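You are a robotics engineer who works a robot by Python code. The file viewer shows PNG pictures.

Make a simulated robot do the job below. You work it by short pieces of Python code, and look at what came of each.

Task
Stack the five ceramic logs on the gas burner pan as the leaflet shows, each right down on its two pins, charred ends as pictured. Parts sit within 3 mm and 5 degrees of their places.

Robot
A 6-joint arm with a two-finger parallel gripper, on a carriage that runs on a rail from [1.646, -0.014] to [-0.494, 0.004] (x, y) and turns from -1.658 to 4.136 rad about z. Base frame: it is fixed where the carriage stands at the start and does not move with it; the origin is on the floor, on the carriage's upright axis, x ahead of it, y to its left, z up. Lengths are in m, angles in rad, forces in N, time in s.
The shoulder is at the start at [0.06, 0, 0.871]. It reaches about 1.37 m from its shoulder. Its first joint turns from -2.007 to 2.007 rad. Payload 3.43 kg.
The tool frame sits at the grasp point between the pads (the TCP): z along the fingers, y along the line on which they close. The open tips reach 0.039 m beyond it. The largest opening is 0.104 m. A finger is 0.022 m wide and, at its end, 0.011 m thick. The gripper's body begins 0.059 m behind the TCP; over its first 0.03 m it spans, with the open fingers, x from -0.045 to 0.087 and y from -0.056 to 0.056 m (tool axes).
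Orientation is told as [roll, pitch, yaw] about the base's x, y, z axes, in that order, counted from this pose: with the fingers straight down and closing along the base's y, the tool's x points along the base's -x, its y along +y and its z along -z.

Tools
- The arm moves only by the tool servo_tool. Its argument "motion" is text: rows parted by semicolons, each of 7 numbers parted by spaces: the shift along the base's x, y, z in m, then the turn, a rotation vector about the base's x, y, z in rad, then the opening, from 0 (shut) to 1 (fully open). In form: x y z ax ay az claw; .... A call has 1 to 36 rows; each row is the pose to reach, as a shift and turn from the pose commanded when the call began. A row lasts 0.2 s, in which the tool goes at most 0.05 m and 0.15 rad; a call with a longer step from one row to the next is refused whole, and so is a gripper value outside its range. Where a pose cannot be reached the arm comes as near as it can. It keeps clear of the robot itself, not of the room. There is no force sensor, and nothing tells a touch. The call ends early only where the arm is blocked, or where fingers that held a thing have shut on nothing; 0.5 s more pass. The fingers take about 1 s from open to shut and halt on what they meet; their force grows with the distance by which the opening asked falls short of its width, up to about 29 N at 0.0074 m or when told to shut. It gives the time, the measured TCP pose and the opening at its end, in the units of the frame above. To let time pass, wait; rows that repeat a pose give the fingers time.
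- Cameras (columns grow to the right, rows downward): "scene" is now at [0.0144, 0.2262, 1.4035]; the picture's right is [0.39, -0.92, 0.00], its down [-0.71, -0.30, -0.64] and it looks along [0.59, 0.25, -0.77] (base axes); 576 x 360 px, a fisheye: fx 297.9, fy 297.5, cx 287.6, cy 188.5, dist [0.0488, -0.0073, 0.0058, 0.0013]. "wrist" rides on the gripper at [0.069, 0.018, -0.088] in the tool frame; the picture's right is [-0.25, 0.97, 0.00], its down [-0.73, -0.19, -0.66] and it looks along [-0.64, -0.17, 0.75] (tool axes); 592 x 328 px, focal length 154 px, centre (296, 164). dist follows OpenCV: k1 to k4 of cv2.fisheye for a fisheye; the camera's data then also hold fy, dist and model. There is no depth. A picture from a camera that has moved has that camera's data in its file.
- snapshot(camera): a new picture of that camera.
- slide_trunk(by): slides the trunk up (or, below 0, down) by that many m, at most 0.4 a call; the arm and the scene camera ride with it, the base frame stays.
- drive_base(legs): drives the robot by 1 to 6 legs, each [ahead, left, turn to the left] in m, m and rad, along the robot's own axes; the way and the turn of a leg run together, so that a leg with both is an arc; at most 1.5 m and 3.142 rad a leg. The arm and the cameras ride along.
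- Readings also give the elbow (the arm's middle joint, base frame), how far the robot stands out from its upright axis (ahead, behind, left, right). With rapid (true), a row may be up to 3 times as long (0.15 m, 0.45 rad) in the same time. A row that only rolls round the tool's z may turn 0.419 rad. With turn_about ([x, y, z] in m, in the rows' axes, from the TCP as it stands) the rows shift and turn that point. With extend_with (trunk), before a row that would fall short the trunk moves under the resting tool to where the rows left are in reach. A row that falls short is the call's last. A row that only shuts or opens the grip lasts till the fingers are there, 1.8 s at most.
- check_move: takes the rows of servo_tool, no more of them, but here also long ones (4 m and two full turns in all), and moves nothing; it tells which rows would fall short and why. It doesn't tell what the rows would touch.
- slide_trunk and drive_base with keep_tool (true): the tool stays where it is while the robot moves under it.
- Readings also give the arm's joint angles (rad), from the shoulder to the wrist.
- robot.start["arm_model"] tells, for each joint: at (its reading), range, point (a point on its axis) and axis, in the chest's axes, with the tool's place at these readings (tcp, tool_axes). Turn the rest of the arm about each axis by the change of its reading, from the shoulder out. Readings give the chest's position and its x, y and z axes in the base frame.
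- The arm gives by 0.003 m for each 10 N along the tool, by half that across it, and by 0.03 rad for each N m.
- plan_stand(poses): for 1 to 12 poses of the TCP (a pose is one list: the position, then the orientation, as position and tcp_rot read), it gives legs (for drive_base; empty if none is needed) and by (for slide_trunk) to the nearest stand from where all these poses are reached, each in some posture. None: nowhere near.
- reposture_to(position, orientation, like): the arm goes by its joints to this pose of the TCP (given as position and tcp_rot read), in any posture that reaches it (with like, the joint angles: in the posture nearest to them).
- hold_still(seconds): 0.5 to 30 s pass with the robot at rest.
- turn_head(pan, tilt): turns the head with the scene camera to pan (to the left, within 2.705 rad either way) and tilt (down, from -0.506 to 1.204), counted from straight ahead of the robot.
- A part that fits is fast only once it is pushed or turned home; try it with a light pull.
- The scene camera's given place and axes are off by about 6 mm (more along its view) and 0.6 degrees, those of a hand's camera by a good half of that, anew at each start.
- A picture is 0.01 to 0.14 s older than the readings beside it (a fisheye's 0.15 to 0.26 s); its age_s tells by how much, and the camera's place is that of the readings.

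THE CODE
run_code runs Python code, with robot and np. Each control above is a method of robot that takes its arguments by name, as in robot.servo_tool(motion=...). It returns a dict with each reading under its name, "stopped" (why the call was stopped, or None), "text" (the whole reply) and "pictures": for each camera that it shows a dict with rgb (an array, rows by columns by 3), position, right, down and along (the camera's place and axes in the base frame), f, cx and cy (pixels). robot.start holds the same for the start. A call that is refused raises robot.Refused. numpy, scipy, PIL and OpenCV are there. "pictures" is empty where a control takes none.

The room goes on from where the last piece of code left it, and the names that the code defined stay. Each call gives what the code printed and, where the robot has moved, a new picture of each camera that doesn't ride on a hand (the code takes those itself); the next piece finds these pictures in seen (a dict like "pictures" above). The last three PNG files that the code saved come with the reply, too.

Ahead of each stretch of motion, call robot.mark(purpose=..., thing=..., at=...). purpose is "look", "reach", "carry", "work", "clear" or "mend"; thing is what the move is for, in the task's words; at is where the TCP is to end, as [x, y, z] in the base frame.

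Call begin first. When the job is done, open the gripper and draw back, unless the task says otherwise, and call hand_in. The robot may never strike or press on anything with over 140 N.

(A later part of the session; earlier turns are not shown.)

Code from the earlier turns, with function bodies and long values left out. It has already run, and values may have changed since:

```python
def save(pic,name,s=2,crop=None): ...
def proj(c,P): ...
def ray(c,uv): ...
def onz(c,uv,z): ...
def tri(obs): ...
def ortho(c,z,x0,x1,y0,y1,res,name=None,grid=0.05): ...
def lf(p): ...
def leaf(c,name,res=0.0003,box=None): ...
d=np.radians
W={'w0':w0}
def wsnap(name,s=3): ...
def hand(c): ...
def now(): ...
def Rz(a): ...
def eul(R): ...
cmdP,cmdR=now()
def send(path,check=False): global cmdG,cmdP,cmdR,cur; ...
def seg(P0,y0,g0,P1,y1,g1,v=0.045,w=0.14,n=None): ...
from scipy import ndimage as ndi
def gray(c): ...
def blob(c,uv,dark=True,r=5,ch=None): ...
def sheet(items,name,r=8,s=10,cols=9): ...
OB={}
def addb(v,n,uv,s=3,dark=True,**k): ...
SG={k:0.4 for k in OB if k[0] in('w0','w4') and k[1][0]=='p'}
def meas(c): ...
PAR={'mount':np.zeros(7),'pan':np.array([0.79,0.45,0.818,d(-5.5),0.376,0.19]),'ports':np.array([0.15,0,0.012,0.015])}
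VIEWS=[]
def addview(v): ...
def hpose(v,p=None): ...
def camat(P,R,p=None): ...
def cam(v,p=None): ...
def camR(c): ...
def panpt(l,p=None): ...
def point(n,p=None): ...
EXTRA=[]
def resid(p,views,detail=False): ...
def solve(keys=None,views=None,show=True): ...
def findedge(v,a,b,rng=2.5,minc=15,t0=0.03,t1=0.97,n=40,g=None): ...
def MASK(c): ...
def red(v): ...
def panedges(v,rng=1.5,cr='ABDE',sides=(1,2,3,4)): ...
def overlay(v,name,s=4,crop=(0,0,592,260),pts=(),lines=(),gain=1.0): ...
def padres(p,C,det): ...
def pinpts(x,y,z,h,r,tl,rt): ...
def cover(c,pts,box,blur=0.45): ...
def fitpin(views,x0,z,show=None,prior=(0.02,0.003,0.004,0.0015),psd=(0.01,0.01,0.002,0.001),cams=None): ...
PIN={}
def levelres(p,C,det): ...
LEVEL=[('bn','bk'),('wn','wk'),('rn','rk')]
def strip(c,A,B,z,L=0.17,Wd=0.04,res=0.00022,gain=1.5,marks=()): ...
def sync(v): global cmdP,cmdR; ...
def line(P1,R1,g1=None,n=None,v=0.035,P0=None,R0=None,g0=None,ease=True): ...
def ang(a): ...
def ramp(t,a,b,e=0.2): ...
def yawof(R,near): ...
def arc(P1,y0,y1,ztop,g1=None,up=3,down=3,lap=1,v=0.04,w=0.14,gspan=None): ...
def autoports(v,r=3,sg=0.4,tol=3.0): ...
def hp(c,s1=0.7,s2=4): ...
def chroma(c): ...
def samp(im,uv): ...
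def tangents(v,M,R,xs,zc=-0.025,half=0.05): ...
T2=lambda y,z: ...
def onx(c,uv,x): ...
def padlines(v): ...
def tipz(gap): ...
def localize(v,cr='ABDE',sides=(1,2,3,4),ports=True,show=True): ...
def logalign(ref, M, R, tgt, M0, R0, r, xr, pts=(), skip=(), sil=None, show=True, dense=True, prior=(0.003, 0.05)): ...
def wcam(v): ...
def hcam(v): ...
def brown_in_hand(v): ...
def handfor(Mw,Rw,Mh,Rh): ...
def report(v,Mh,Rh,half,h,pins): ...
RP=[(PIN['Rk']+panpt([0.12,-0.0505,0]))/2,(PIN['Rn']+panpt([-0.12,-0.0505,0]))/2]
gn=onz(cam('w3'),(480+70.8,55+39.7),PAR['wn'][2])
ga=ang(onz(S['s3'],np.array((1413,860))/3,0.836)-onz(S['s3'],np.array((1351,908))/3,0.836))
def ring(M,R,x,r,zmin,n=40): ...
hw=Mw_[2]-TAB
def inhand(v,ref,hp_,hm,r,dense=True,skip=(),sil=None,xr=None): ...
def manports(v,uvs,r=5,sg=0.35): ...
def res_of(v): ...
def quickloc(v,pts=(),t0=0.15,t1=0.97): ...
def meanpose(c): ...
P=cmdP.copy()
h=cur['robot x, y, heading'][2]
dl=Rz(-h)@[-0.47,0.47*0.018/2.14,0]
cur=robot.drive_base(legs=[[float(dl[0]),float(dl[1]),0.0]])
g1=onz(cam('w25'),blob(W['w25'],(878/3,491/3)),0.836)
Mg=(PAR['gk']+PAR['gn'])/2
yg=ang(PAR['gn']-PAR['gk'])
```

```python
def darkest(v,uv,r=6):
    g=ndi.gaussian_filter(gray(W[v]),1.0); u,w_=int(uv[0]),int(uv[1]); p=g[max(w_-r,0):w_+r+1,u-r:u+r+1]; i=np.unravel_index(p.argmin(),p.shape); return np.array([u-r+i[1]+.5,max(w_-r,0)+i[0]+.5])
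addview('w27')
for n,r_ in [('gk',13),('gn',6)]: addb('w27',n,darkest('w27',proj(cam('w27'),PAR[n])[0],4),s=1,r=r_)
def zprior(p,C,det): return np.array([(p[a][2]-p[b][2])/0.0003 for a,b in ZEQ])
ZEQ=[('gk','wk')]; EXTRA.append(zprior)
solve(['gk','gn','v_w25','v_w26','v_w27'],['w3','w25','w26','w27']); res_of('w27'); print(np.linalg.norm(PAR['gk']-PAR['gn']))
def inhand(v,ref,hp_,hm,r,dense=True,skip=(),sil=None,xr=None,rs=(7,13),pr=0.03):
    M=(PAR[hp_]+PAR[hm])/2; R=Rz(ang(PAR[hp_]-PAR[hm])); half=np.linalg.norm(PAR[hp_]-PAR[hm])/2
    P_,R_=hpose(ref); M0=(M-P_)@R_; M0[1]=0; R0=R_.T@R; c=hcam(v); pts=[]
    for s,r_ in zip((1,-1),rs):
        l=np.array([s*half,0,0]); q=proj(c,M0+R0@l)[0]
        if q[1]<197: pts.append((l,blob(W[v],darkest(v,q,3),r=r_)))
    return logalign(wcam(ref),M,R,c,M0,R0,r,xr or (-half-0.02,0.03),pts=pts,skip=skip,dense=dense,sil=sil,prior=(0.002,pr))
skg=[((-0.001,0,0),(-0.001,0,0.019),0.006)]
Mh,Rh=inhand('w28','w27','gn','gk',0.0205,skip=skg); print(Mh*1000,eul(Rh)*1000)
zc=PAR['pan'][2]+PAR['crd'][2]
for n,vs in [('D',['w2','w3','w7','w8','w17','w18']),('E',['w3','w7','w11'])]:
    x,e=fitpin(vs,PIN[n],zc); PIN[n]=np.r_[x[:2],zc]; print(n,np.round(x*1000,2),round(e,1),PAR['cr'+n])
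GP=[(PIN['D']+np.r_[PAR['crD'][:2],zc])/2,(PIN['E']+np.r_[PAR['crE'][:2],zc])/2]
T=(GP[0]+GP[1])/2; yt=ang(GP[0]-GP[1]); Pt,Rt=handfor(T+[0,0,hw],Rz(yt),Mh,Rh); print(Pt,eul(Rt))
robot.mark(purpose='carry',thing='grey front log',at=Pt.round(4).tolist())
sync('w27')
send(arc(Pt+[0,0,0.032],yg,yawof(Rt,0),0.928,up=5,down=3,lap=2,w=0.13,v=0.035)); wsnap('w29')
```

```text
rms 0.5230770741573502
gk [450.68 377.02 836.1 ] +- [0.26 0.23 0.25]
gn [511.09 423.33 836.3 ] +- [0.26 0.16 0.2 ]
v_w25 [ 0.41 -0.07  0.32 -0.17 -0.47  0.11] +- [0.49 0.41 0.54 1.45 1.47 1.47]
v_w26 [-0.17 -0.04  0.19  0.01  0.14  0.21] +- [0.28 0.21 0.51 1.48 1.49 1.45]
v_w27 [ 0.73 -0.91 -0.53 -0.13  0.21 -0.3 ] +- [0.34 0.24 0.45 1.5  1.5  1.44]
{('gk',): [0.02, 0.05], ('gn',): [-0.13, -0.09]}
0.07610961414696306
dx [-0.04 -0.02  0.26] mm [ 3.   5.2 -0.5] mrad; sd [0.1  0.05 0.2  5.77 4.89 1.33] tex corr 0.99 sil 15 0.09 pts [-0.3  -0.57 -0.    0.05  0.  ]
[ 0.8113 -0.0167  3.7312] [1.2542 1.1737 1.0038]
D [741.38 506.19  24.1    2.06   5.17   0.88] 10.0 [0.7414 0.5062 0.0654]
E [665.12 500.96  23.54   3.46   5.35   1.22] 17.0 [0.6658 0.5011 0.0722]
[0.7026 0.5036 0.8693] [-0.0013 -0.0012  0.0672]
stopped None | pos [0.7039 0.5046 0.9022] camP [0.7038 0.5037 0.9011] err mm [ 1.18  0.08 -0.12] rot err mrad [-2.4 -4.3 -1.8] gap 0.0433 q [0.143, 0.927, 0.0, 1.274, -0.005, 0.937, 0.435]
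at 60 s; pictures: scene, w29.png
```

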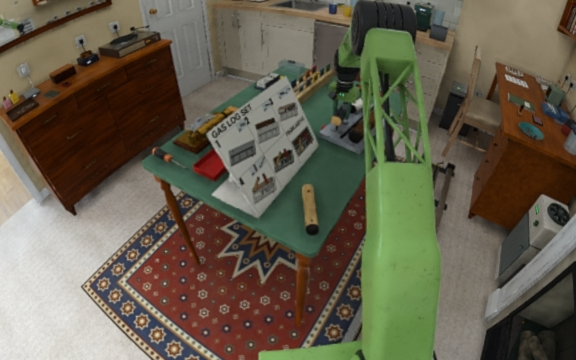

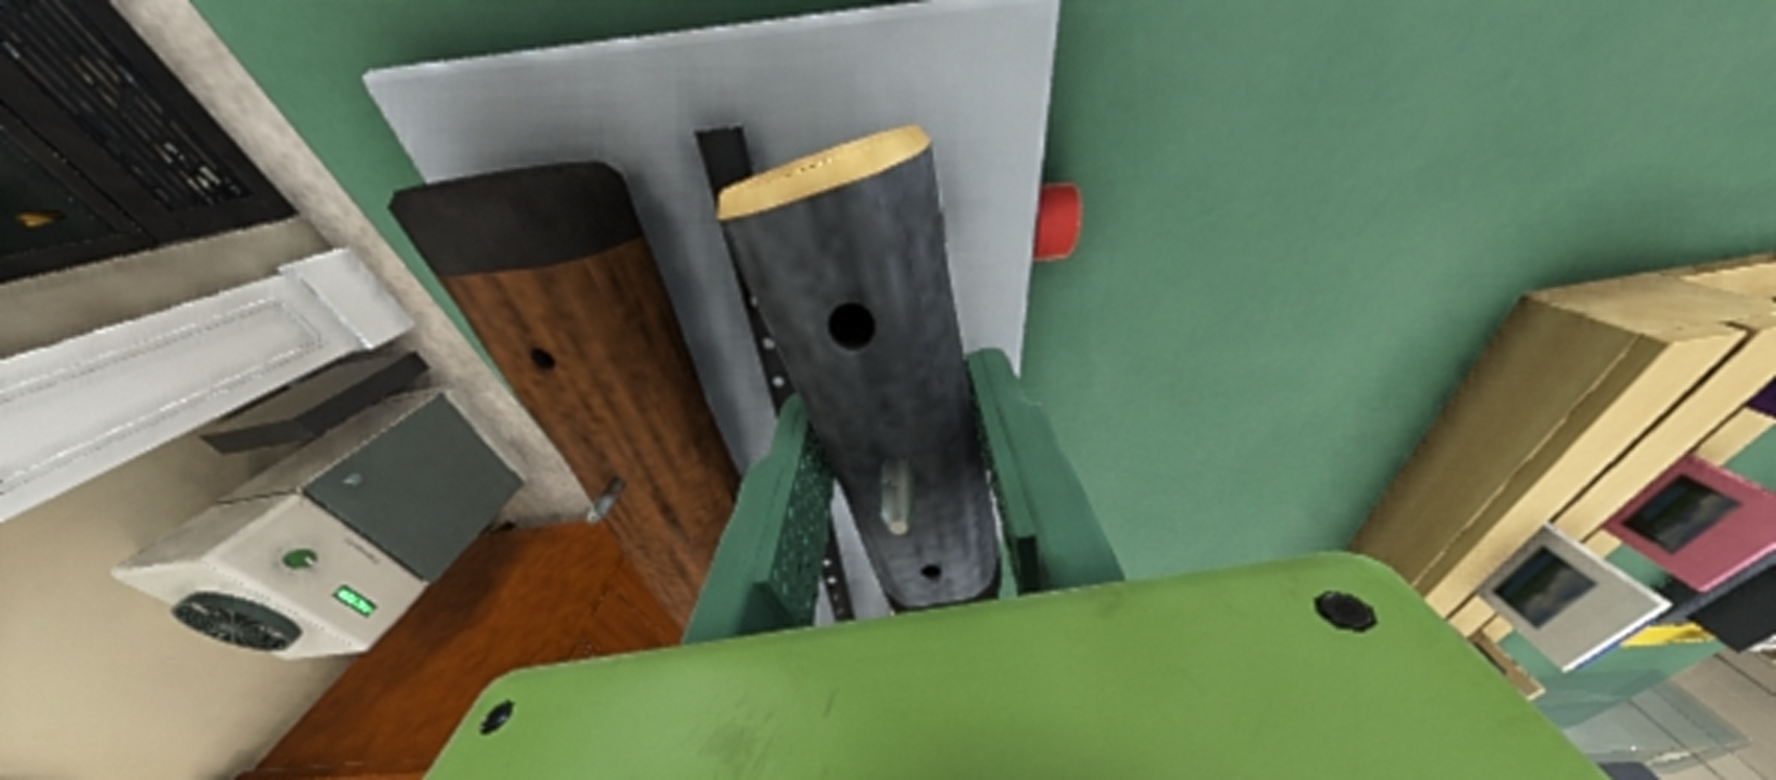

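```python
def loc_grey(v):
    if v not in VIEWS: addview(v)
    for it in range(3):
        rg=3 if it==0 else 1.2
        findedge(v,'C2','C3',rng=rg,g=red(v),minc=18,t0=0.7,t1=0.99); findedge(v,'C3','C4',rng=rg,g=red(v),minc=18,t0=0.25); findedge(v,'C4','C1',rng=rg,g=red(v),minc=18,t0=0.015,t1=0.07,n=10)
        if it: autoports(v,r=4,tol=1.2,sg=0.35)
        solve(['v_'+v],[v],show=False)
    res_of(v)
loc_grey('w29'); print(PAR['v_w29']*1000)
for v in('w28','w29'): print(blob(W[v],(852/3,326/3),r=13),blob(W[v],(931/3,571/3),r=7))
print(onz(cam('w29'),blob(W['w29'],(542/3,358/3),r=7),PAR['Bk'][2]),RP[1])
report('w29',Mh,Rh,0.038,hw,GP)
```

```text
{('C2', 'C3'): [0.01, 0.11, 27.0], ('C3', 'C4'): [0.0, 0.09, 37.0], ('C4', 'C1'): [0.01, 0.07, 10.0]}
[ 0.1518 -0.0863 -0.5509  0.2149 -0.4051  0.1422]
[284.1386 108.3881] [310.5425 190.6925]
[284.0692 108.4411] [310.603  190.6552]
[0.6716 0.4088 0.8725] [0.6717 0.4089 0.8234]
hand [0.704  0.504  0.9011] log rpy [-0.     -0.0033  0.0661] hole-pin mm [array([ 1.45,  0.39, 31.99]), array([ 1.54,  0.56, 31.74])]
at 60 s; pictures: none, as the robot has not moved
```

```python
sync('w29')
P1=Pt+[0,0,0.027]
send(line(P1,Rt,n=2)+line(Pt+[0,0,0.016],Rt,P0=P1,R0=Rt,n=3,ease=False)); wsnap('w30',0); loc_grey('w30'); report('w30',Mh,Rh,0.038,hw,GP)
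b=blob(W['w30'],(284.1,108.4),r=13); print(b)
if abs(hpose('w30')[0][2]-cmdP[2])<0.0017 and np.linalg.norm(b-[284.1,108.4])<1:
    send(line(Pt+[0,0,-0.0018],Rt,n=4)); wsnap('w31'); loc_grey('w31'); report('w31',Mh,Rh,0.038,hw,GP); print(blob(W['w31'],(284.1,108.4),r=13))
```

```text
stopped None | pos [0.7007 0.5034 0.8848] camP [0.7023 0.5028 0.8856] err mm [-0.3  -0.74  0.36] rot err mrad [ 0.6 -4.4 -1.6] gap 0.0433 q [0.143, 0.937, 0.0, 1.288, -0.003, 0.913, 0.435]
{('C2', 'C3'): [-0.0, 0.09, 26.0], ('C3', 'C4'): [0.01, 0.08, 38.0], ('C4', 'C1'): [-0.0, 0.07, 10.0]}
hand [0.702  0.5031 0.8851] log rpy [ 0.0009 -0.0039  0.0661] hole-pin mm [array([-0.52, -0.57, 16.04]), array([-0.42, -0.4 , 15.75])]
[284.0869 108.4534]
stopped None | pos [0.7029 0.5035 0.8691] camP [0.7027 0.5019 0.8677] err mm [ 0.12 -1.69  0.26] rot err mrad [ 0.5  1.2 -0.7] gap 0.0433 q [0.143, 0.953, 0.0, 1.293, -0.002, 0.895, 0.433]
{('C2', 'C3'): [-0.01, 0.09, 25.0], ('C3', 'C4'): [-0.01, 0.09, 34.0], ('C4', 'C1'): [0.01, 0.03, 10.0]}
hand [0.7021 0.5033 0.8682] log rpy [0.0005 0.0005 0.0666] hole-pin mm [array([-0.55, -0.28, -1.03]), array([-0.46, -0.16, -1.  ])]
[284.1054 108.6698]
at 63 s; pictures: scene, w31.png
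```

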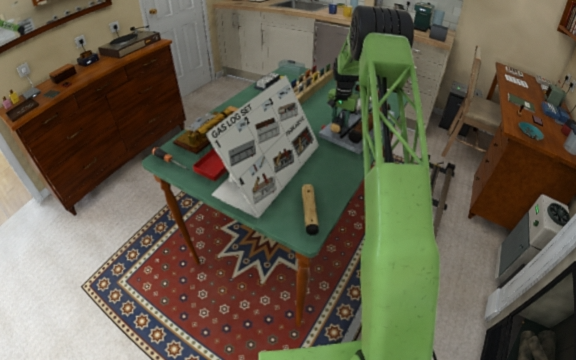

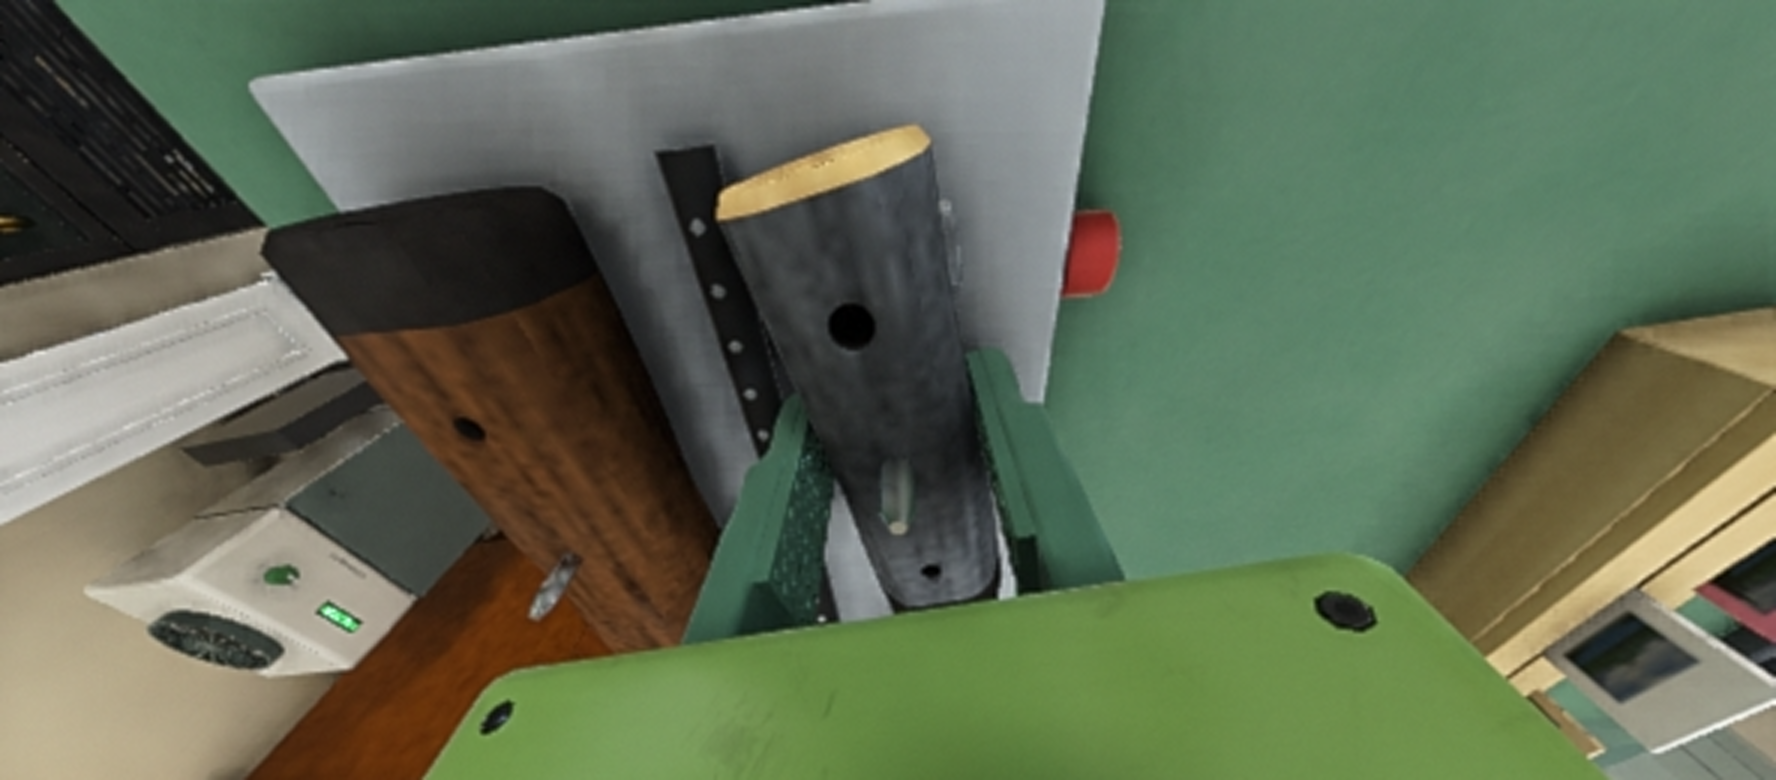

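```python
robot.mark(purpose='clear',thing='grey front log',at=[0.703,0.504,0.953])
P=cmdP.copy()
send([(P,cmdR,0.56)]+line(P+[0,0,0.086],cmdR,0.56,P0=P,g0=0.56,n=3,ease=False))
wsnap('w32')
robot.mark(purpose='reach',thing='tan top log',at=[0.2555,0.405,0.829])
send(arc([0.2555,0.405,0.895],yt,d(33.4),0.945,g1=0.52,up=0,down=4,lap=3,v=0.045)); wsnap('w33')
```

```text
stopped None | pos [0.7031 0.5046 0.9528] camP [0.7031 0.503  0.9522] err mm [ 0.44 -0.55 -1.21] rot err mrad [-0.   0.8 -2.3] gap 0.0582 q [0.143, 0.885, 0.0, 1.246, -0.002, 1.011, 0.433]
stopped None | pos [0.2544 0.4056 0.8964] camP [0.2566 0.4048 0.8964] err mm [ 1.1  -0.24  1.42] rot err mrad [-2.6 -4.1  0.9] gap 0.0552 q [-0.089, 0.531, 0.0, 2.353, -0.016, 0.257, 0.161]
at 68 s; pictures: scene, w32.png, w33.png
```

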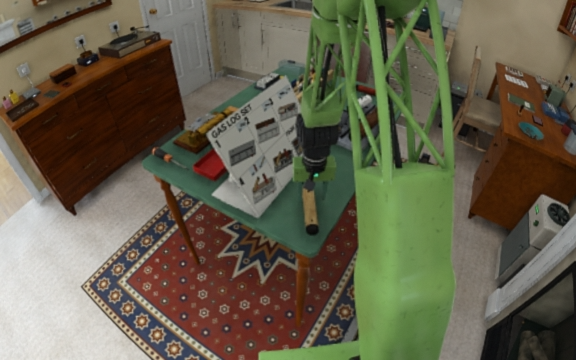

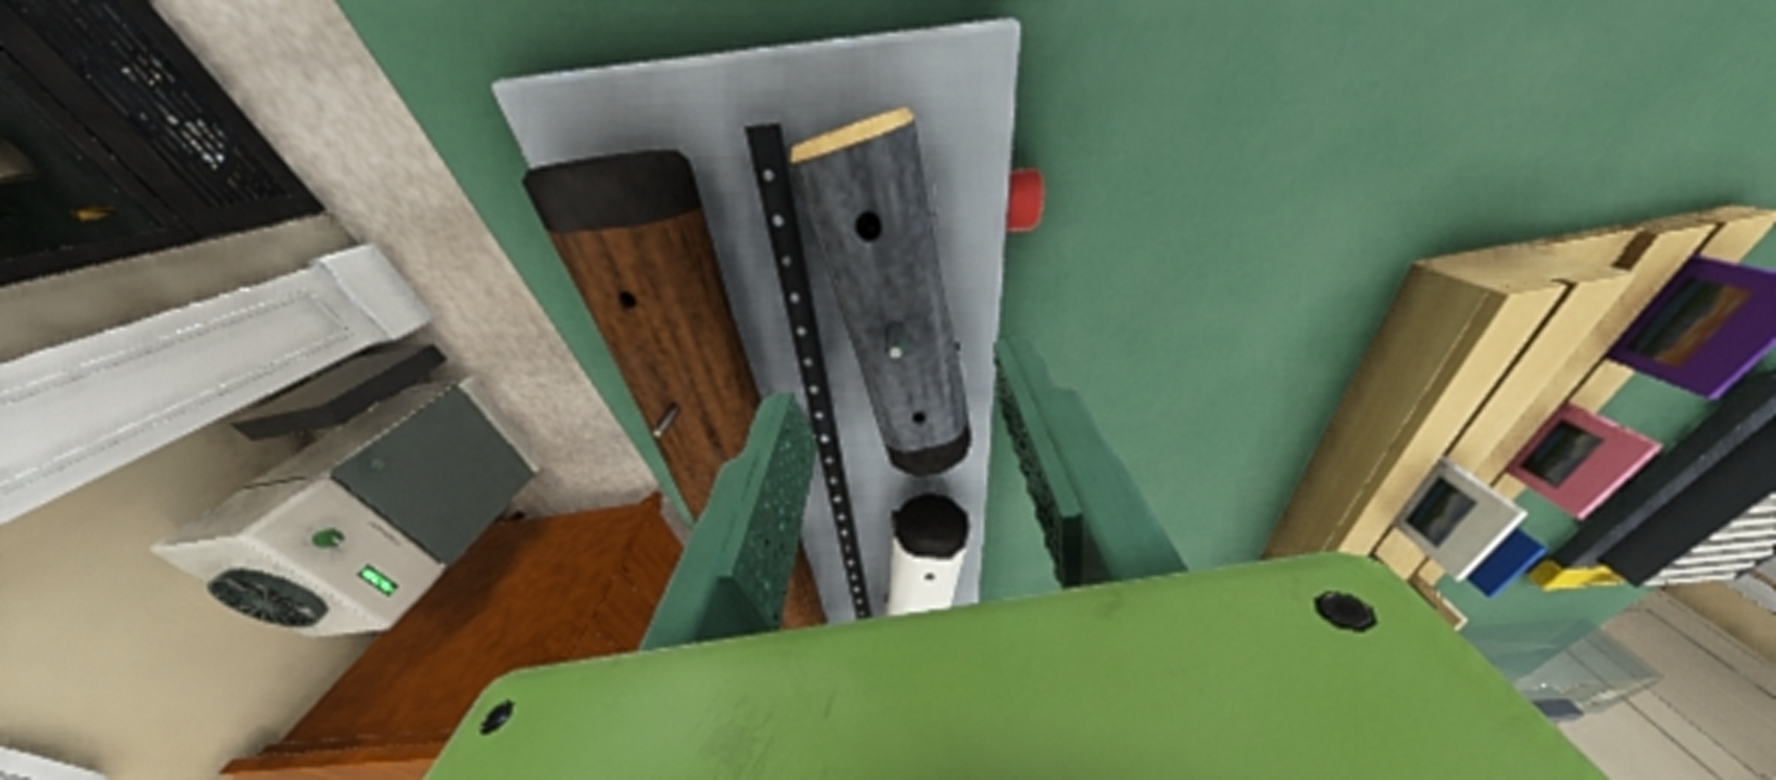

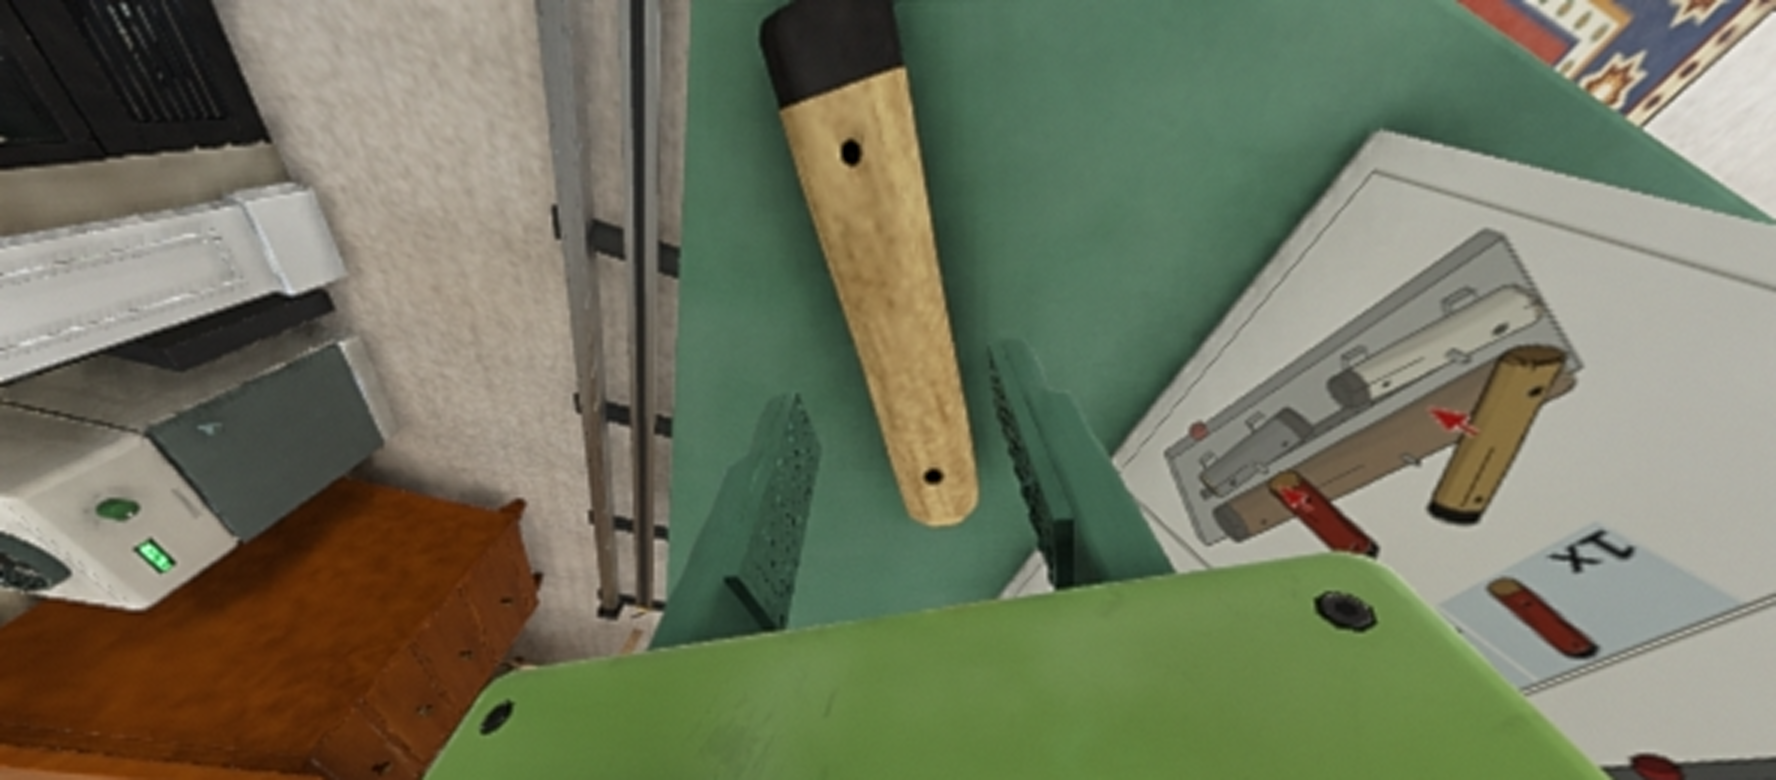

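```python
addview('w33')
addb('w33','tn',(851,152),r=9); addb('w33','tk',(933,476),r=6); addb('w25','tk',(619,74),r=10); addb('w3','tk',(1728,460),r=7)
for n in('tk','tn'): PAR[n]=onz(cam('w33'),OB[('w33',n)],0.8305)
LEVEL.append(('tk','tn')); ZEQ.append(('tk','rk'))
print(PAR['tk'],PAR['tn'],np.linalg.norm(PAR['tk']-PAR['tn']))
Mt=(PAR['tk']+PAR['tn'])/2; ytn=ang(PAR['tk']-PAR['tn'])
sync('w33')
send(line(np.r_[Mt[:2],0.8305],Rz(ytn),0.49,n=4)); wsnap('w34',0)
send([(cmdP,cmdR,0.0)]); wsnap('w35')
```

```text
[0.3056 0.4394 0.8305] [0.2058 0.3739 0.8305] 0.11935581638475233
stopped None | pos [0.2558 0.4063 0.8316] camP [0.257  0.4068 0.8313] err mm [1.26 0.19 0.77] rot err mrad [-1.   4.5 -2.1] gap 0.0522 q [-0.087, 0.644, 0.0, 2.372, 0.014, 0.129, 0.136]
stopped None | pos [0.2563 0.4064 0.8297] camP [0.2568 0.4074 0.8295] err mm [ 1.08  0.76 -0.98] rot err mrad [-1.3  5.2 -0.7] gap 0.0371 q [-0.089, 0.646, 0.0, 2.372, 0.01, 0.127, 0.14]
at 70 s; pictures: scene, w35.png
```

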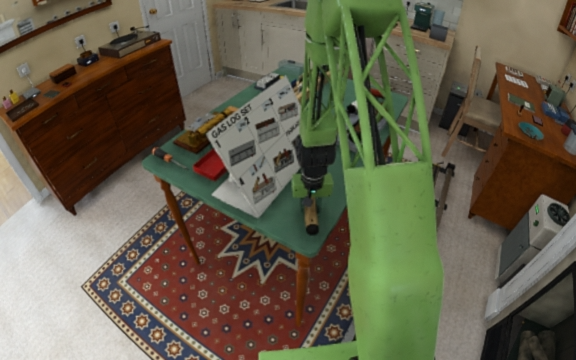

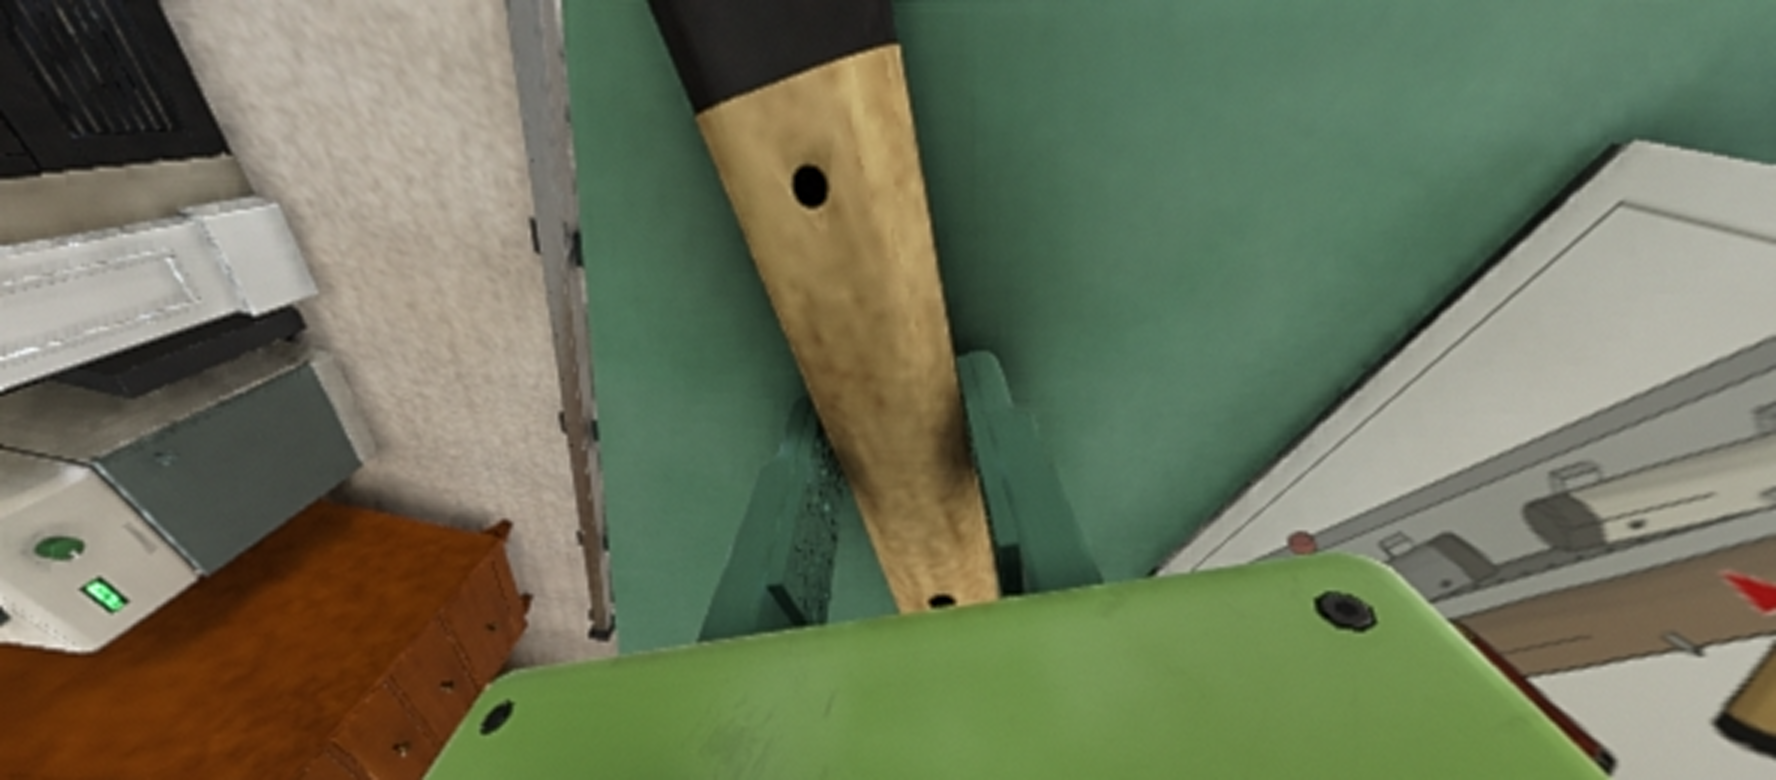

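```python
addview('w34')
addb('w34','tn',darkest('w34',proj(cam('w34'),PAR['tn'])[0],4),s=1,r=13)
addb('w34','tk',darkest('w34',proj(cam('w34'),PAR['tk'])[0],3),s=1,r=6); SG[('w34','tk')]=0.4
quickloc('w24'); loc_grey('w32')
for v,n,uv,r_ in [('w24','Wn',(863,208),7),('w24','Wk',(921,431),6),('w32','Wn',(930,576),4),('w32','Gk',(868,226),9),('w32','Gn',(919,417),5),('w32','Bn',(627,299),6),('w29','Bn',(542,358),7),('w31','Bn',(469,429),9)]:
    addb(v,n,uv,r=r_)
    if n not in PAR: PAR[n]=onz(cam(v),OB[(v,n)],0.8725)
addb('w32','Gp',(895,352),dark=False,r=4); PAR['Gp']=onz(cam('w32'),OB[('w32','Gp')],0.8915)
OB.pop(('w26','gp')); PAR.pop('gp')
manports('w24',[(646,59),(676,112),(702,160),(726,202),(748,241),(767,276),(785,309),(802,339),(818,366),(832,391),(845,415),(857,437)],r=4)
manports('w32',[(768,175),(778,219),(787,260),(795,297),(802,330),(808,361),(814,389),(819,415),(824,439),(829,461)],r=3)
LEVEL+=[('Wn','Wk'),('Gn','Gk'),('Bn','Bk')]; ZEQ+=[('Wk','Bk'),('Gk','Bn')]
EXTRA.append(lambda p,C,det:np.array([(p['Gp'][2]-p['Gk'][2]-0.019)/0.0002]))
solve(show=False)
for k in('mount','pan','tk','tn','Wn','Wk','Gk','Gn','Gp','Bn','Bk','v_w24','v_w32','v_w34'): print(k,np.round(PAR[k]*1000,2))
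for a,b in[('tk','tn'),('Wn','Wk'),('Gk','Gn'),('Bn','Bk'),('rk','rn')]: print(a,b,np.linalg.norm(PAR[a]-PAR[b]))
def onlog(a,b,x): return (PAR[a]+PAR[b])/2+(PAR[a]-PAR[b])/np.linalg.norm(PAR[a]-PAR[b])*x
up=np.array([0,0,0.019])
Wp=onlog('Wk','Wn',0.009); B2=onlog('Bk','Bn',0.035); B1=onlog('Bk','Bn',-0.075); print(Wp,B2,np.linalg.norm(Wp-B2),B1,np.linalg.norm((B1-PAR['Gp'])[:2]))
it=[]
for v,Q in [('w24',Wp),('w18',onlog('wk','wn',0.009)),('w19',onlog('wk','wn',0.009)),('w24',B2),('w21',B2),('w17',B2),('w17',B1),('w32',B1)]:
    q=proj(cam(v),[Q+up,Q]); it.append((v,W[v],q[0],q[1]))
it.append(('w34',W['w34'],OB[('w34','tk')],proj(cam('w34'),PAR['tk'])[0]))
sheet(it,'sh.png',r=14,s=10,cols=5)
Mh,Rh=inhand('w35','w34','tk','tn',0.0175,rs=(6,13)); print(Mh*1000,eul(Rh)*1000)
```

```text
{('p19',): [-0.13, -0.31], ('C2', 'C3'): [-0.01, 0.15, 33.0], ('C3', 'C4'): [0.01, 0.08, 40.0], ('C4', 'C1'): [-0.0, 0.08, 10.0]}
mount [   0.7    -1.51    4.76   -9.71    2.56   -5.44 -237.64]
pan [ 796.55  445.87  823.81 -110.73  369.63  189.65]
tk [305.13 438.48 831.51]
tn [205.59 373.61 831.51]
Wn [850.13 495.68 872.75]
Wk [937.13 473.51 872.83]
Gk [664.95 501.06 872.84]
Gn [740.82 506.19 872.84]
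Gp [701.42 503.17 891.84]
Bn [671.3  408.94 872.84]
Bk [909.35 382.37 872.9 ]
v_w24 [ 0.14 -0.15  0.38 -0.38 -0.23 -0.14]
v_w32 [-0.12 -0.16 -0.03  0.05 -0.05  0.24]
v_w34 [-0.21 -0.27 -0.17 -0.03  0.05  0.01]
tk tn 0.11881680798823982
Wn Wk 0.08977161279173465
Gk Gn 0.0760444770027432
Bn Bk 0.23953300399731609
rk rn 0.10051221205454397
[0.9024 0.4824 0.8728] [0.8251 0.3918 0.8729] 0.11905812565350879 [0.7158 0.404  0.8729] 0.10022549302801474
dx [-0.35 -0.22  1.03] mm [ 5.1  3.2 -2.8] mrad; sd [0.02 0.07 0.17 5.65 3.   1.25] tex corr 0.99 sil 26 0.1 pts [-0.02  0.    0.  ]
[-1.1692 -0.2148  1.2659] [ 4.0306 -1.7534 -3.233 ]
at 70 s; pictures: sh.png
```

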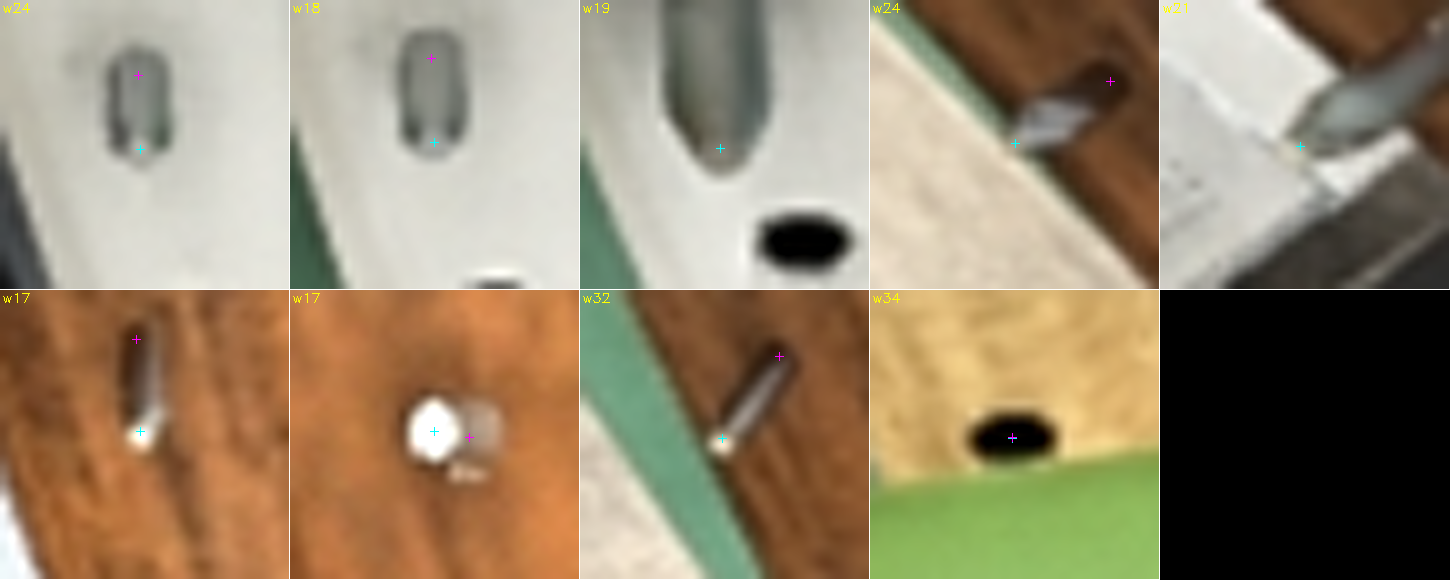

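```python
TAB=0.798; ht=PAR['tk'][2]-TAB
TP=[Wp,B2]; T=(Wp+B2)/2; yt=ang(Wp-B2); Pt,Rt=handfor(T+[0,0,ht],Rz(yt),Mh,Rh); print(Pt,eul(Rt))
robot.mark(purpose='carry',thing='tan top log',at=Pt.round(4).tolist())
sync('w34'); P=cmdP.copy()
send([(P+[0,0,z],cmdR,0.0) for z in (0.006,0.025,0.055,0.085,0.11,0.123)])
assert cur['finger_gap']>0.03
h=cur['robot x, y, heading'][2]; dl=Rz(-h)@[0.48,-0.48*0.018/2.14,0]
cur=robot.drive_base(legs=[[float(dl[0]),float(dl[1]),0.0]]); print(cur['stopped'],cur['position'],cur['robot x, y, heading'],cur['finger_gap'])
assert cur['finger_gap']>0.03 and not cur['stopped']
wsnap('w36'); addview('w36'); sync('w36')
send(arc(Pt+[0,0,0.028],ytn,yawof(Rt,1),0.952,up=0,down=3,lap=2,w=0.1,v=0.03)); wsnap('w37')
```

```text
[0.8643 0.4381 0.9051] [-0.004   0.0018  0.8681]
stopped None | pos [0.2553 0.4063 0.9518] camP [0.2548 0.4067 0.9515] err mm [-1.41  0.44 -2.74] rot err mrad [-0.2 -1.2  0.4] gap 0.0371 q [-0.089, 0.445, 0.0, 2.311, 0.003, 0.389, 0.147]
None [0.7371, 0.4052, 0.9519] [0.2799, -0.0013, 0.641] 0.0371
stopped None | pos [0.8641 0.4389 0.9337] camP [0.864  0.438  0.9339] err mm [-0.37 -0.06  0.77] rot err mrad [-4.4 -0.5 -2.1] gap 0.0371 q [-0.003, 0.569, 0.0, 2.07, -0.009, 0.504, -0.213]
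at 77 s; pictures: scene, w36.png, w37.png
```

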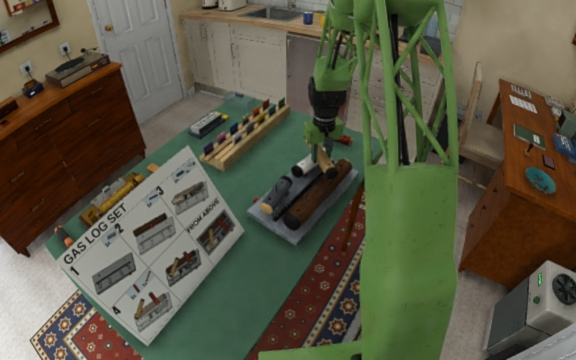

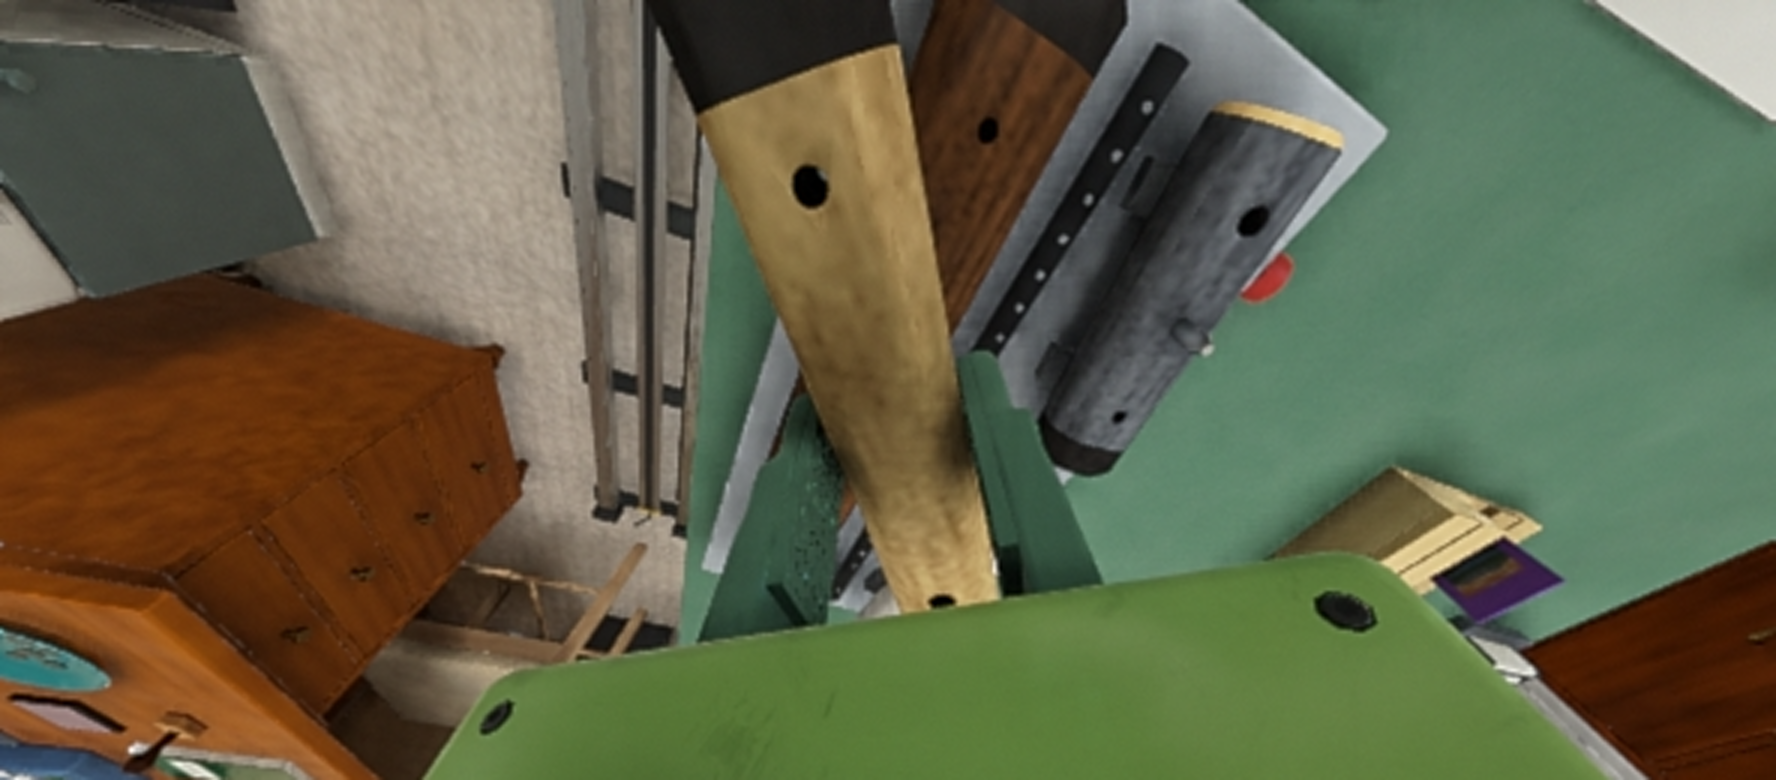

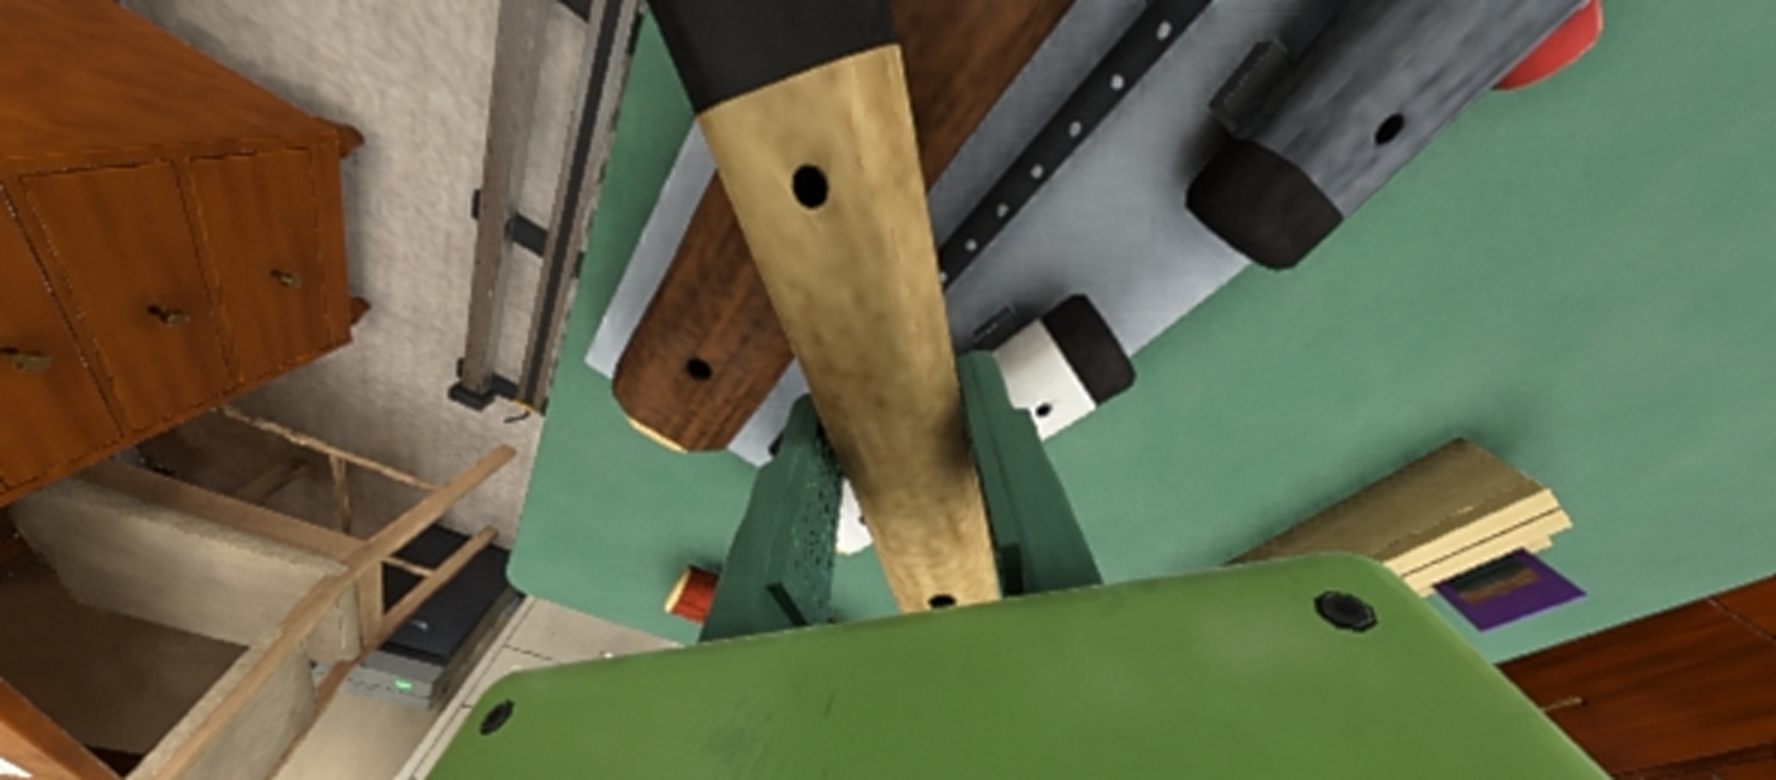

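```python
def brightest(v,uv,r=3):
    g=ndi.gaussian_filter(gray(W[v]),1.0); u,w_=int(uv[0]),int(uv[1]); p=g[max(w_-r,0):w_+r+1,u-r:u+r+1]; i=np.unravel_index(p.argmax(),p.shape); return np.array([u-r+i[1]+.5,max(w_-r,0)+i[0]+.5])
def locpts(v,holes,ports):
    if v not in VIEWS: addview(v)
    for it in range(2):
        for n,r_ in holes:
            q=proj(cam(v),PAR[n])[0]
            if q[1]>6: addb(v,n,darkest(v,q,3),s=1,r=r_)
        if it:
            for j in ports:
                q=proj(cam(v),point('p%d'%j))[0]
                if q[1]>5:
                    b=blob(W[v],q,False,r=4)
                    if np.linalg.norm(b-q)<1.5: OB[(v,'p%d'%j)]=b; SG[(v,'p%d'%j)]=0.35
        solve(['v_'+v],[v],show=False)
    res_of(v)
locpts('w36',[('Bn',8),('Gk',9),('Gn',5)],range(14,21)); addb('w36','Gp',(1207,350),dark=False,r=4); SG[('w36','Gp')]=0.4
HT=[('Bk',8),('Wn',4),('Gn',9)]
locpts('w37',HT,range(8,14))
solve(show=False); res_of('w37'); res_of('w36')
Wp=onlog('Wk','Wn',0.009); B2=onlog('Bk','Bn',0.035); TP=[Wp,B2]
for v in('w35','w37'): print(blob(W[v],(270,62),r=13),blob(W[v],(314,200.5),r=6))
Mh,Rh=inhand('w35','w34','tk','tn',0.0175,rs=(6,13)); print(Mh*1000,eul(Rh)*1000,proj(hcam('w37'),Mh+Rh@[0.0594,0,0]))
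report('w37',Mh,Rh,0.0594,ht,TP)
```

```text
{('Bn',): [-0.29, 0.13], ('Gk',): [-0.05, 0.13], ('Gn',): [0.19, 0.04], ('p14',): [0.1, -0.09], ('p15',): [0.03, -0.12], ('p16',): [0.06, -0.19], ('p17',): [0.06, -0.17], ('p18',): [0.07, -0.11], ('p19',): [0.07, -0.11], ('p20',): [0.15, -0.13]}
{('Bk',): [0.21, 0.14], ('Wn',): [-0.12, 0.07], ('Gn',): [-0.05, 0.09], ('p8',): [-0.14, -0.11], ('p9',): [0.06, -0.13], ('p10',): [-0.04, -0.11], ('p11',): [-0.03, -0.09], ('p12',): [-0.02, -0.19], ('p13',): [0.03, -0.35]}
{('Bk',): [0.14, 0.1], ('Wn',): [-0.07, 0.04], ('Gn',): [-0.02, 0.0], ('p8',): [-0.14, -0.08], ('p9',): [0.05, -0.08], ('p10',): [-0.05, -0.04], ('p11',): [-0.05, 0.01], ('p12',): [-0.05, -0.07], ('p13',): [-0.0, -0.19]}
{('Bn',): [-0.08, 0.1], ('Gk',): [0.07, 0.06], ('Gn',): [0.14, 0.04], ('p14',): [0.03, -0.03], ('p15',): [-0.03, -0.06], ('p16',): [-0.01, -0.13], ('p17',): [-0.02, -0.11], ('p18',): [-0.01, -0.05], ('p19',): [-0.01, -0.07], ('p20',): [0.07, -0.09], ('Gp',): [-0.56, -0.1]}
[270.1834  62.0329] [313.8519 200.467 ]
[270.2114  62.1363] [314.0038 200.7222]
dx [-0.35 -0.21  1.03] mm [ 4.9  3.2 -2.8] mrad; sd [0.02 0.07 0.17 5.65 3.   1.25] tex corr 0.99 sil 26 0.1 pts [-0.02  0.    0.  ]
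[-1.1854 -0.2116  1.2937] [ 3.8658 -1.8038 -3.1683] [[313.6138 200.3305]]
hand [0.8643 0.4383 0.9335] log rpy [0.0007 0.0012 0.8633] hole-pin mm [array([ 0.01, -0.05, 28.3 ]), array([ 0.02,  0.27, 28.32])]
at 77 s; pictures: none, as the robot has not moved
```

```python
T=(Wp+B2)/2; yt=ang(Wp-B2); Pt,Rt=handfor(T+[0,0,ht],Rz(yt),Mh,Rh)
sync('w37'); Rk_=cmdR.copy()
send(line(Pt+[0,0,0.0125],Rk_,n=4)); wsnap('w38',0); locpts('w38',[('Bk',8),('Gn',9)],range(8,14)); report('w38',Mh,Rh,0.0594,ht,TP)
b=blob(W['w38'],(270,62),r=13); print(b)
if abs(hpose('w38')[0][2]-cmdP[2])<0.0017 and np.linalg.norm(b-[270.2,62.1])<1.5:
    send(line(Pt+[0,0,-0.002],Rk_,n=4)); wsnap('w39'); locpts('w39',[('Bk',8),('Gn',9)],range(8,14)); report('w39',Mh,Rh,0.0594,ht,TP); print(blob(W['w39'],(270,62),r=13))
```

```text
stopped None | pos [0.8643 0.4374 0.9172] camP [0.8639 0.4378 0.917 ] err mm [-0.38 -0.35 -0.69] rot err mrad [ 1.9 -0.8  1.1] gap 0.0371 q [-0.003, 0.588, 0.0, 2.08, -0.009, 0.475, -0.211]
{('Bk',): [0.09, 0.09], ('Gn',): [0.03, 0.08], ('p8',): [-0.01, -0.05], ('p9',): [-0.13, -0.13], ('p10',): [0.04, -0.02], ('p11',): [-0.09, -0.05], ('p12',): [-0.01, -0.19], ('p13',): [-0.05, -0.13]}
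hand [0.8635 0.4378 0.9174] log rpy [0.0018 0.0002 0.8638] hole-pin mm [array([-0.78, -0.45, 12.26]), array([-0.72, -0.17, 12.16])]
[270.2323  62.0973]
stopped None | pos [0.8648 0.4381 0.9035] camP [0.8634 0.4376 0.9041] err mm [-0.85 -0.58  0.89] rot err mrad [-0.  -1.7  0.1] gap 0.0371 q [-0.003, 0.606, 0.0, 2.087, -0.009, 0.45, -0.211]
{('Bk',): [0.08, 0.01], ('Gn',): [0.03, 0.02], ('p8',): [-0.1, 0.01], ('p9',): [-0.03, -0.06], ('p10',): [-0.06, 0.02], ('p11',): [0.01, -0.06], ('p12',): [-0.07, 0.01], ('p13',): [-0.04, -0.1]}
hand [0.8635 0.4378 0.9037] log rpy [0.0005 0.001  0.8632] hole-pin mm [array([-0.76, -0.49, -1.43]), array([-0.76, -0.16, -1.43])]
[270.1207  62.2255]
at 79 s; pictures: scene, w39.png
```

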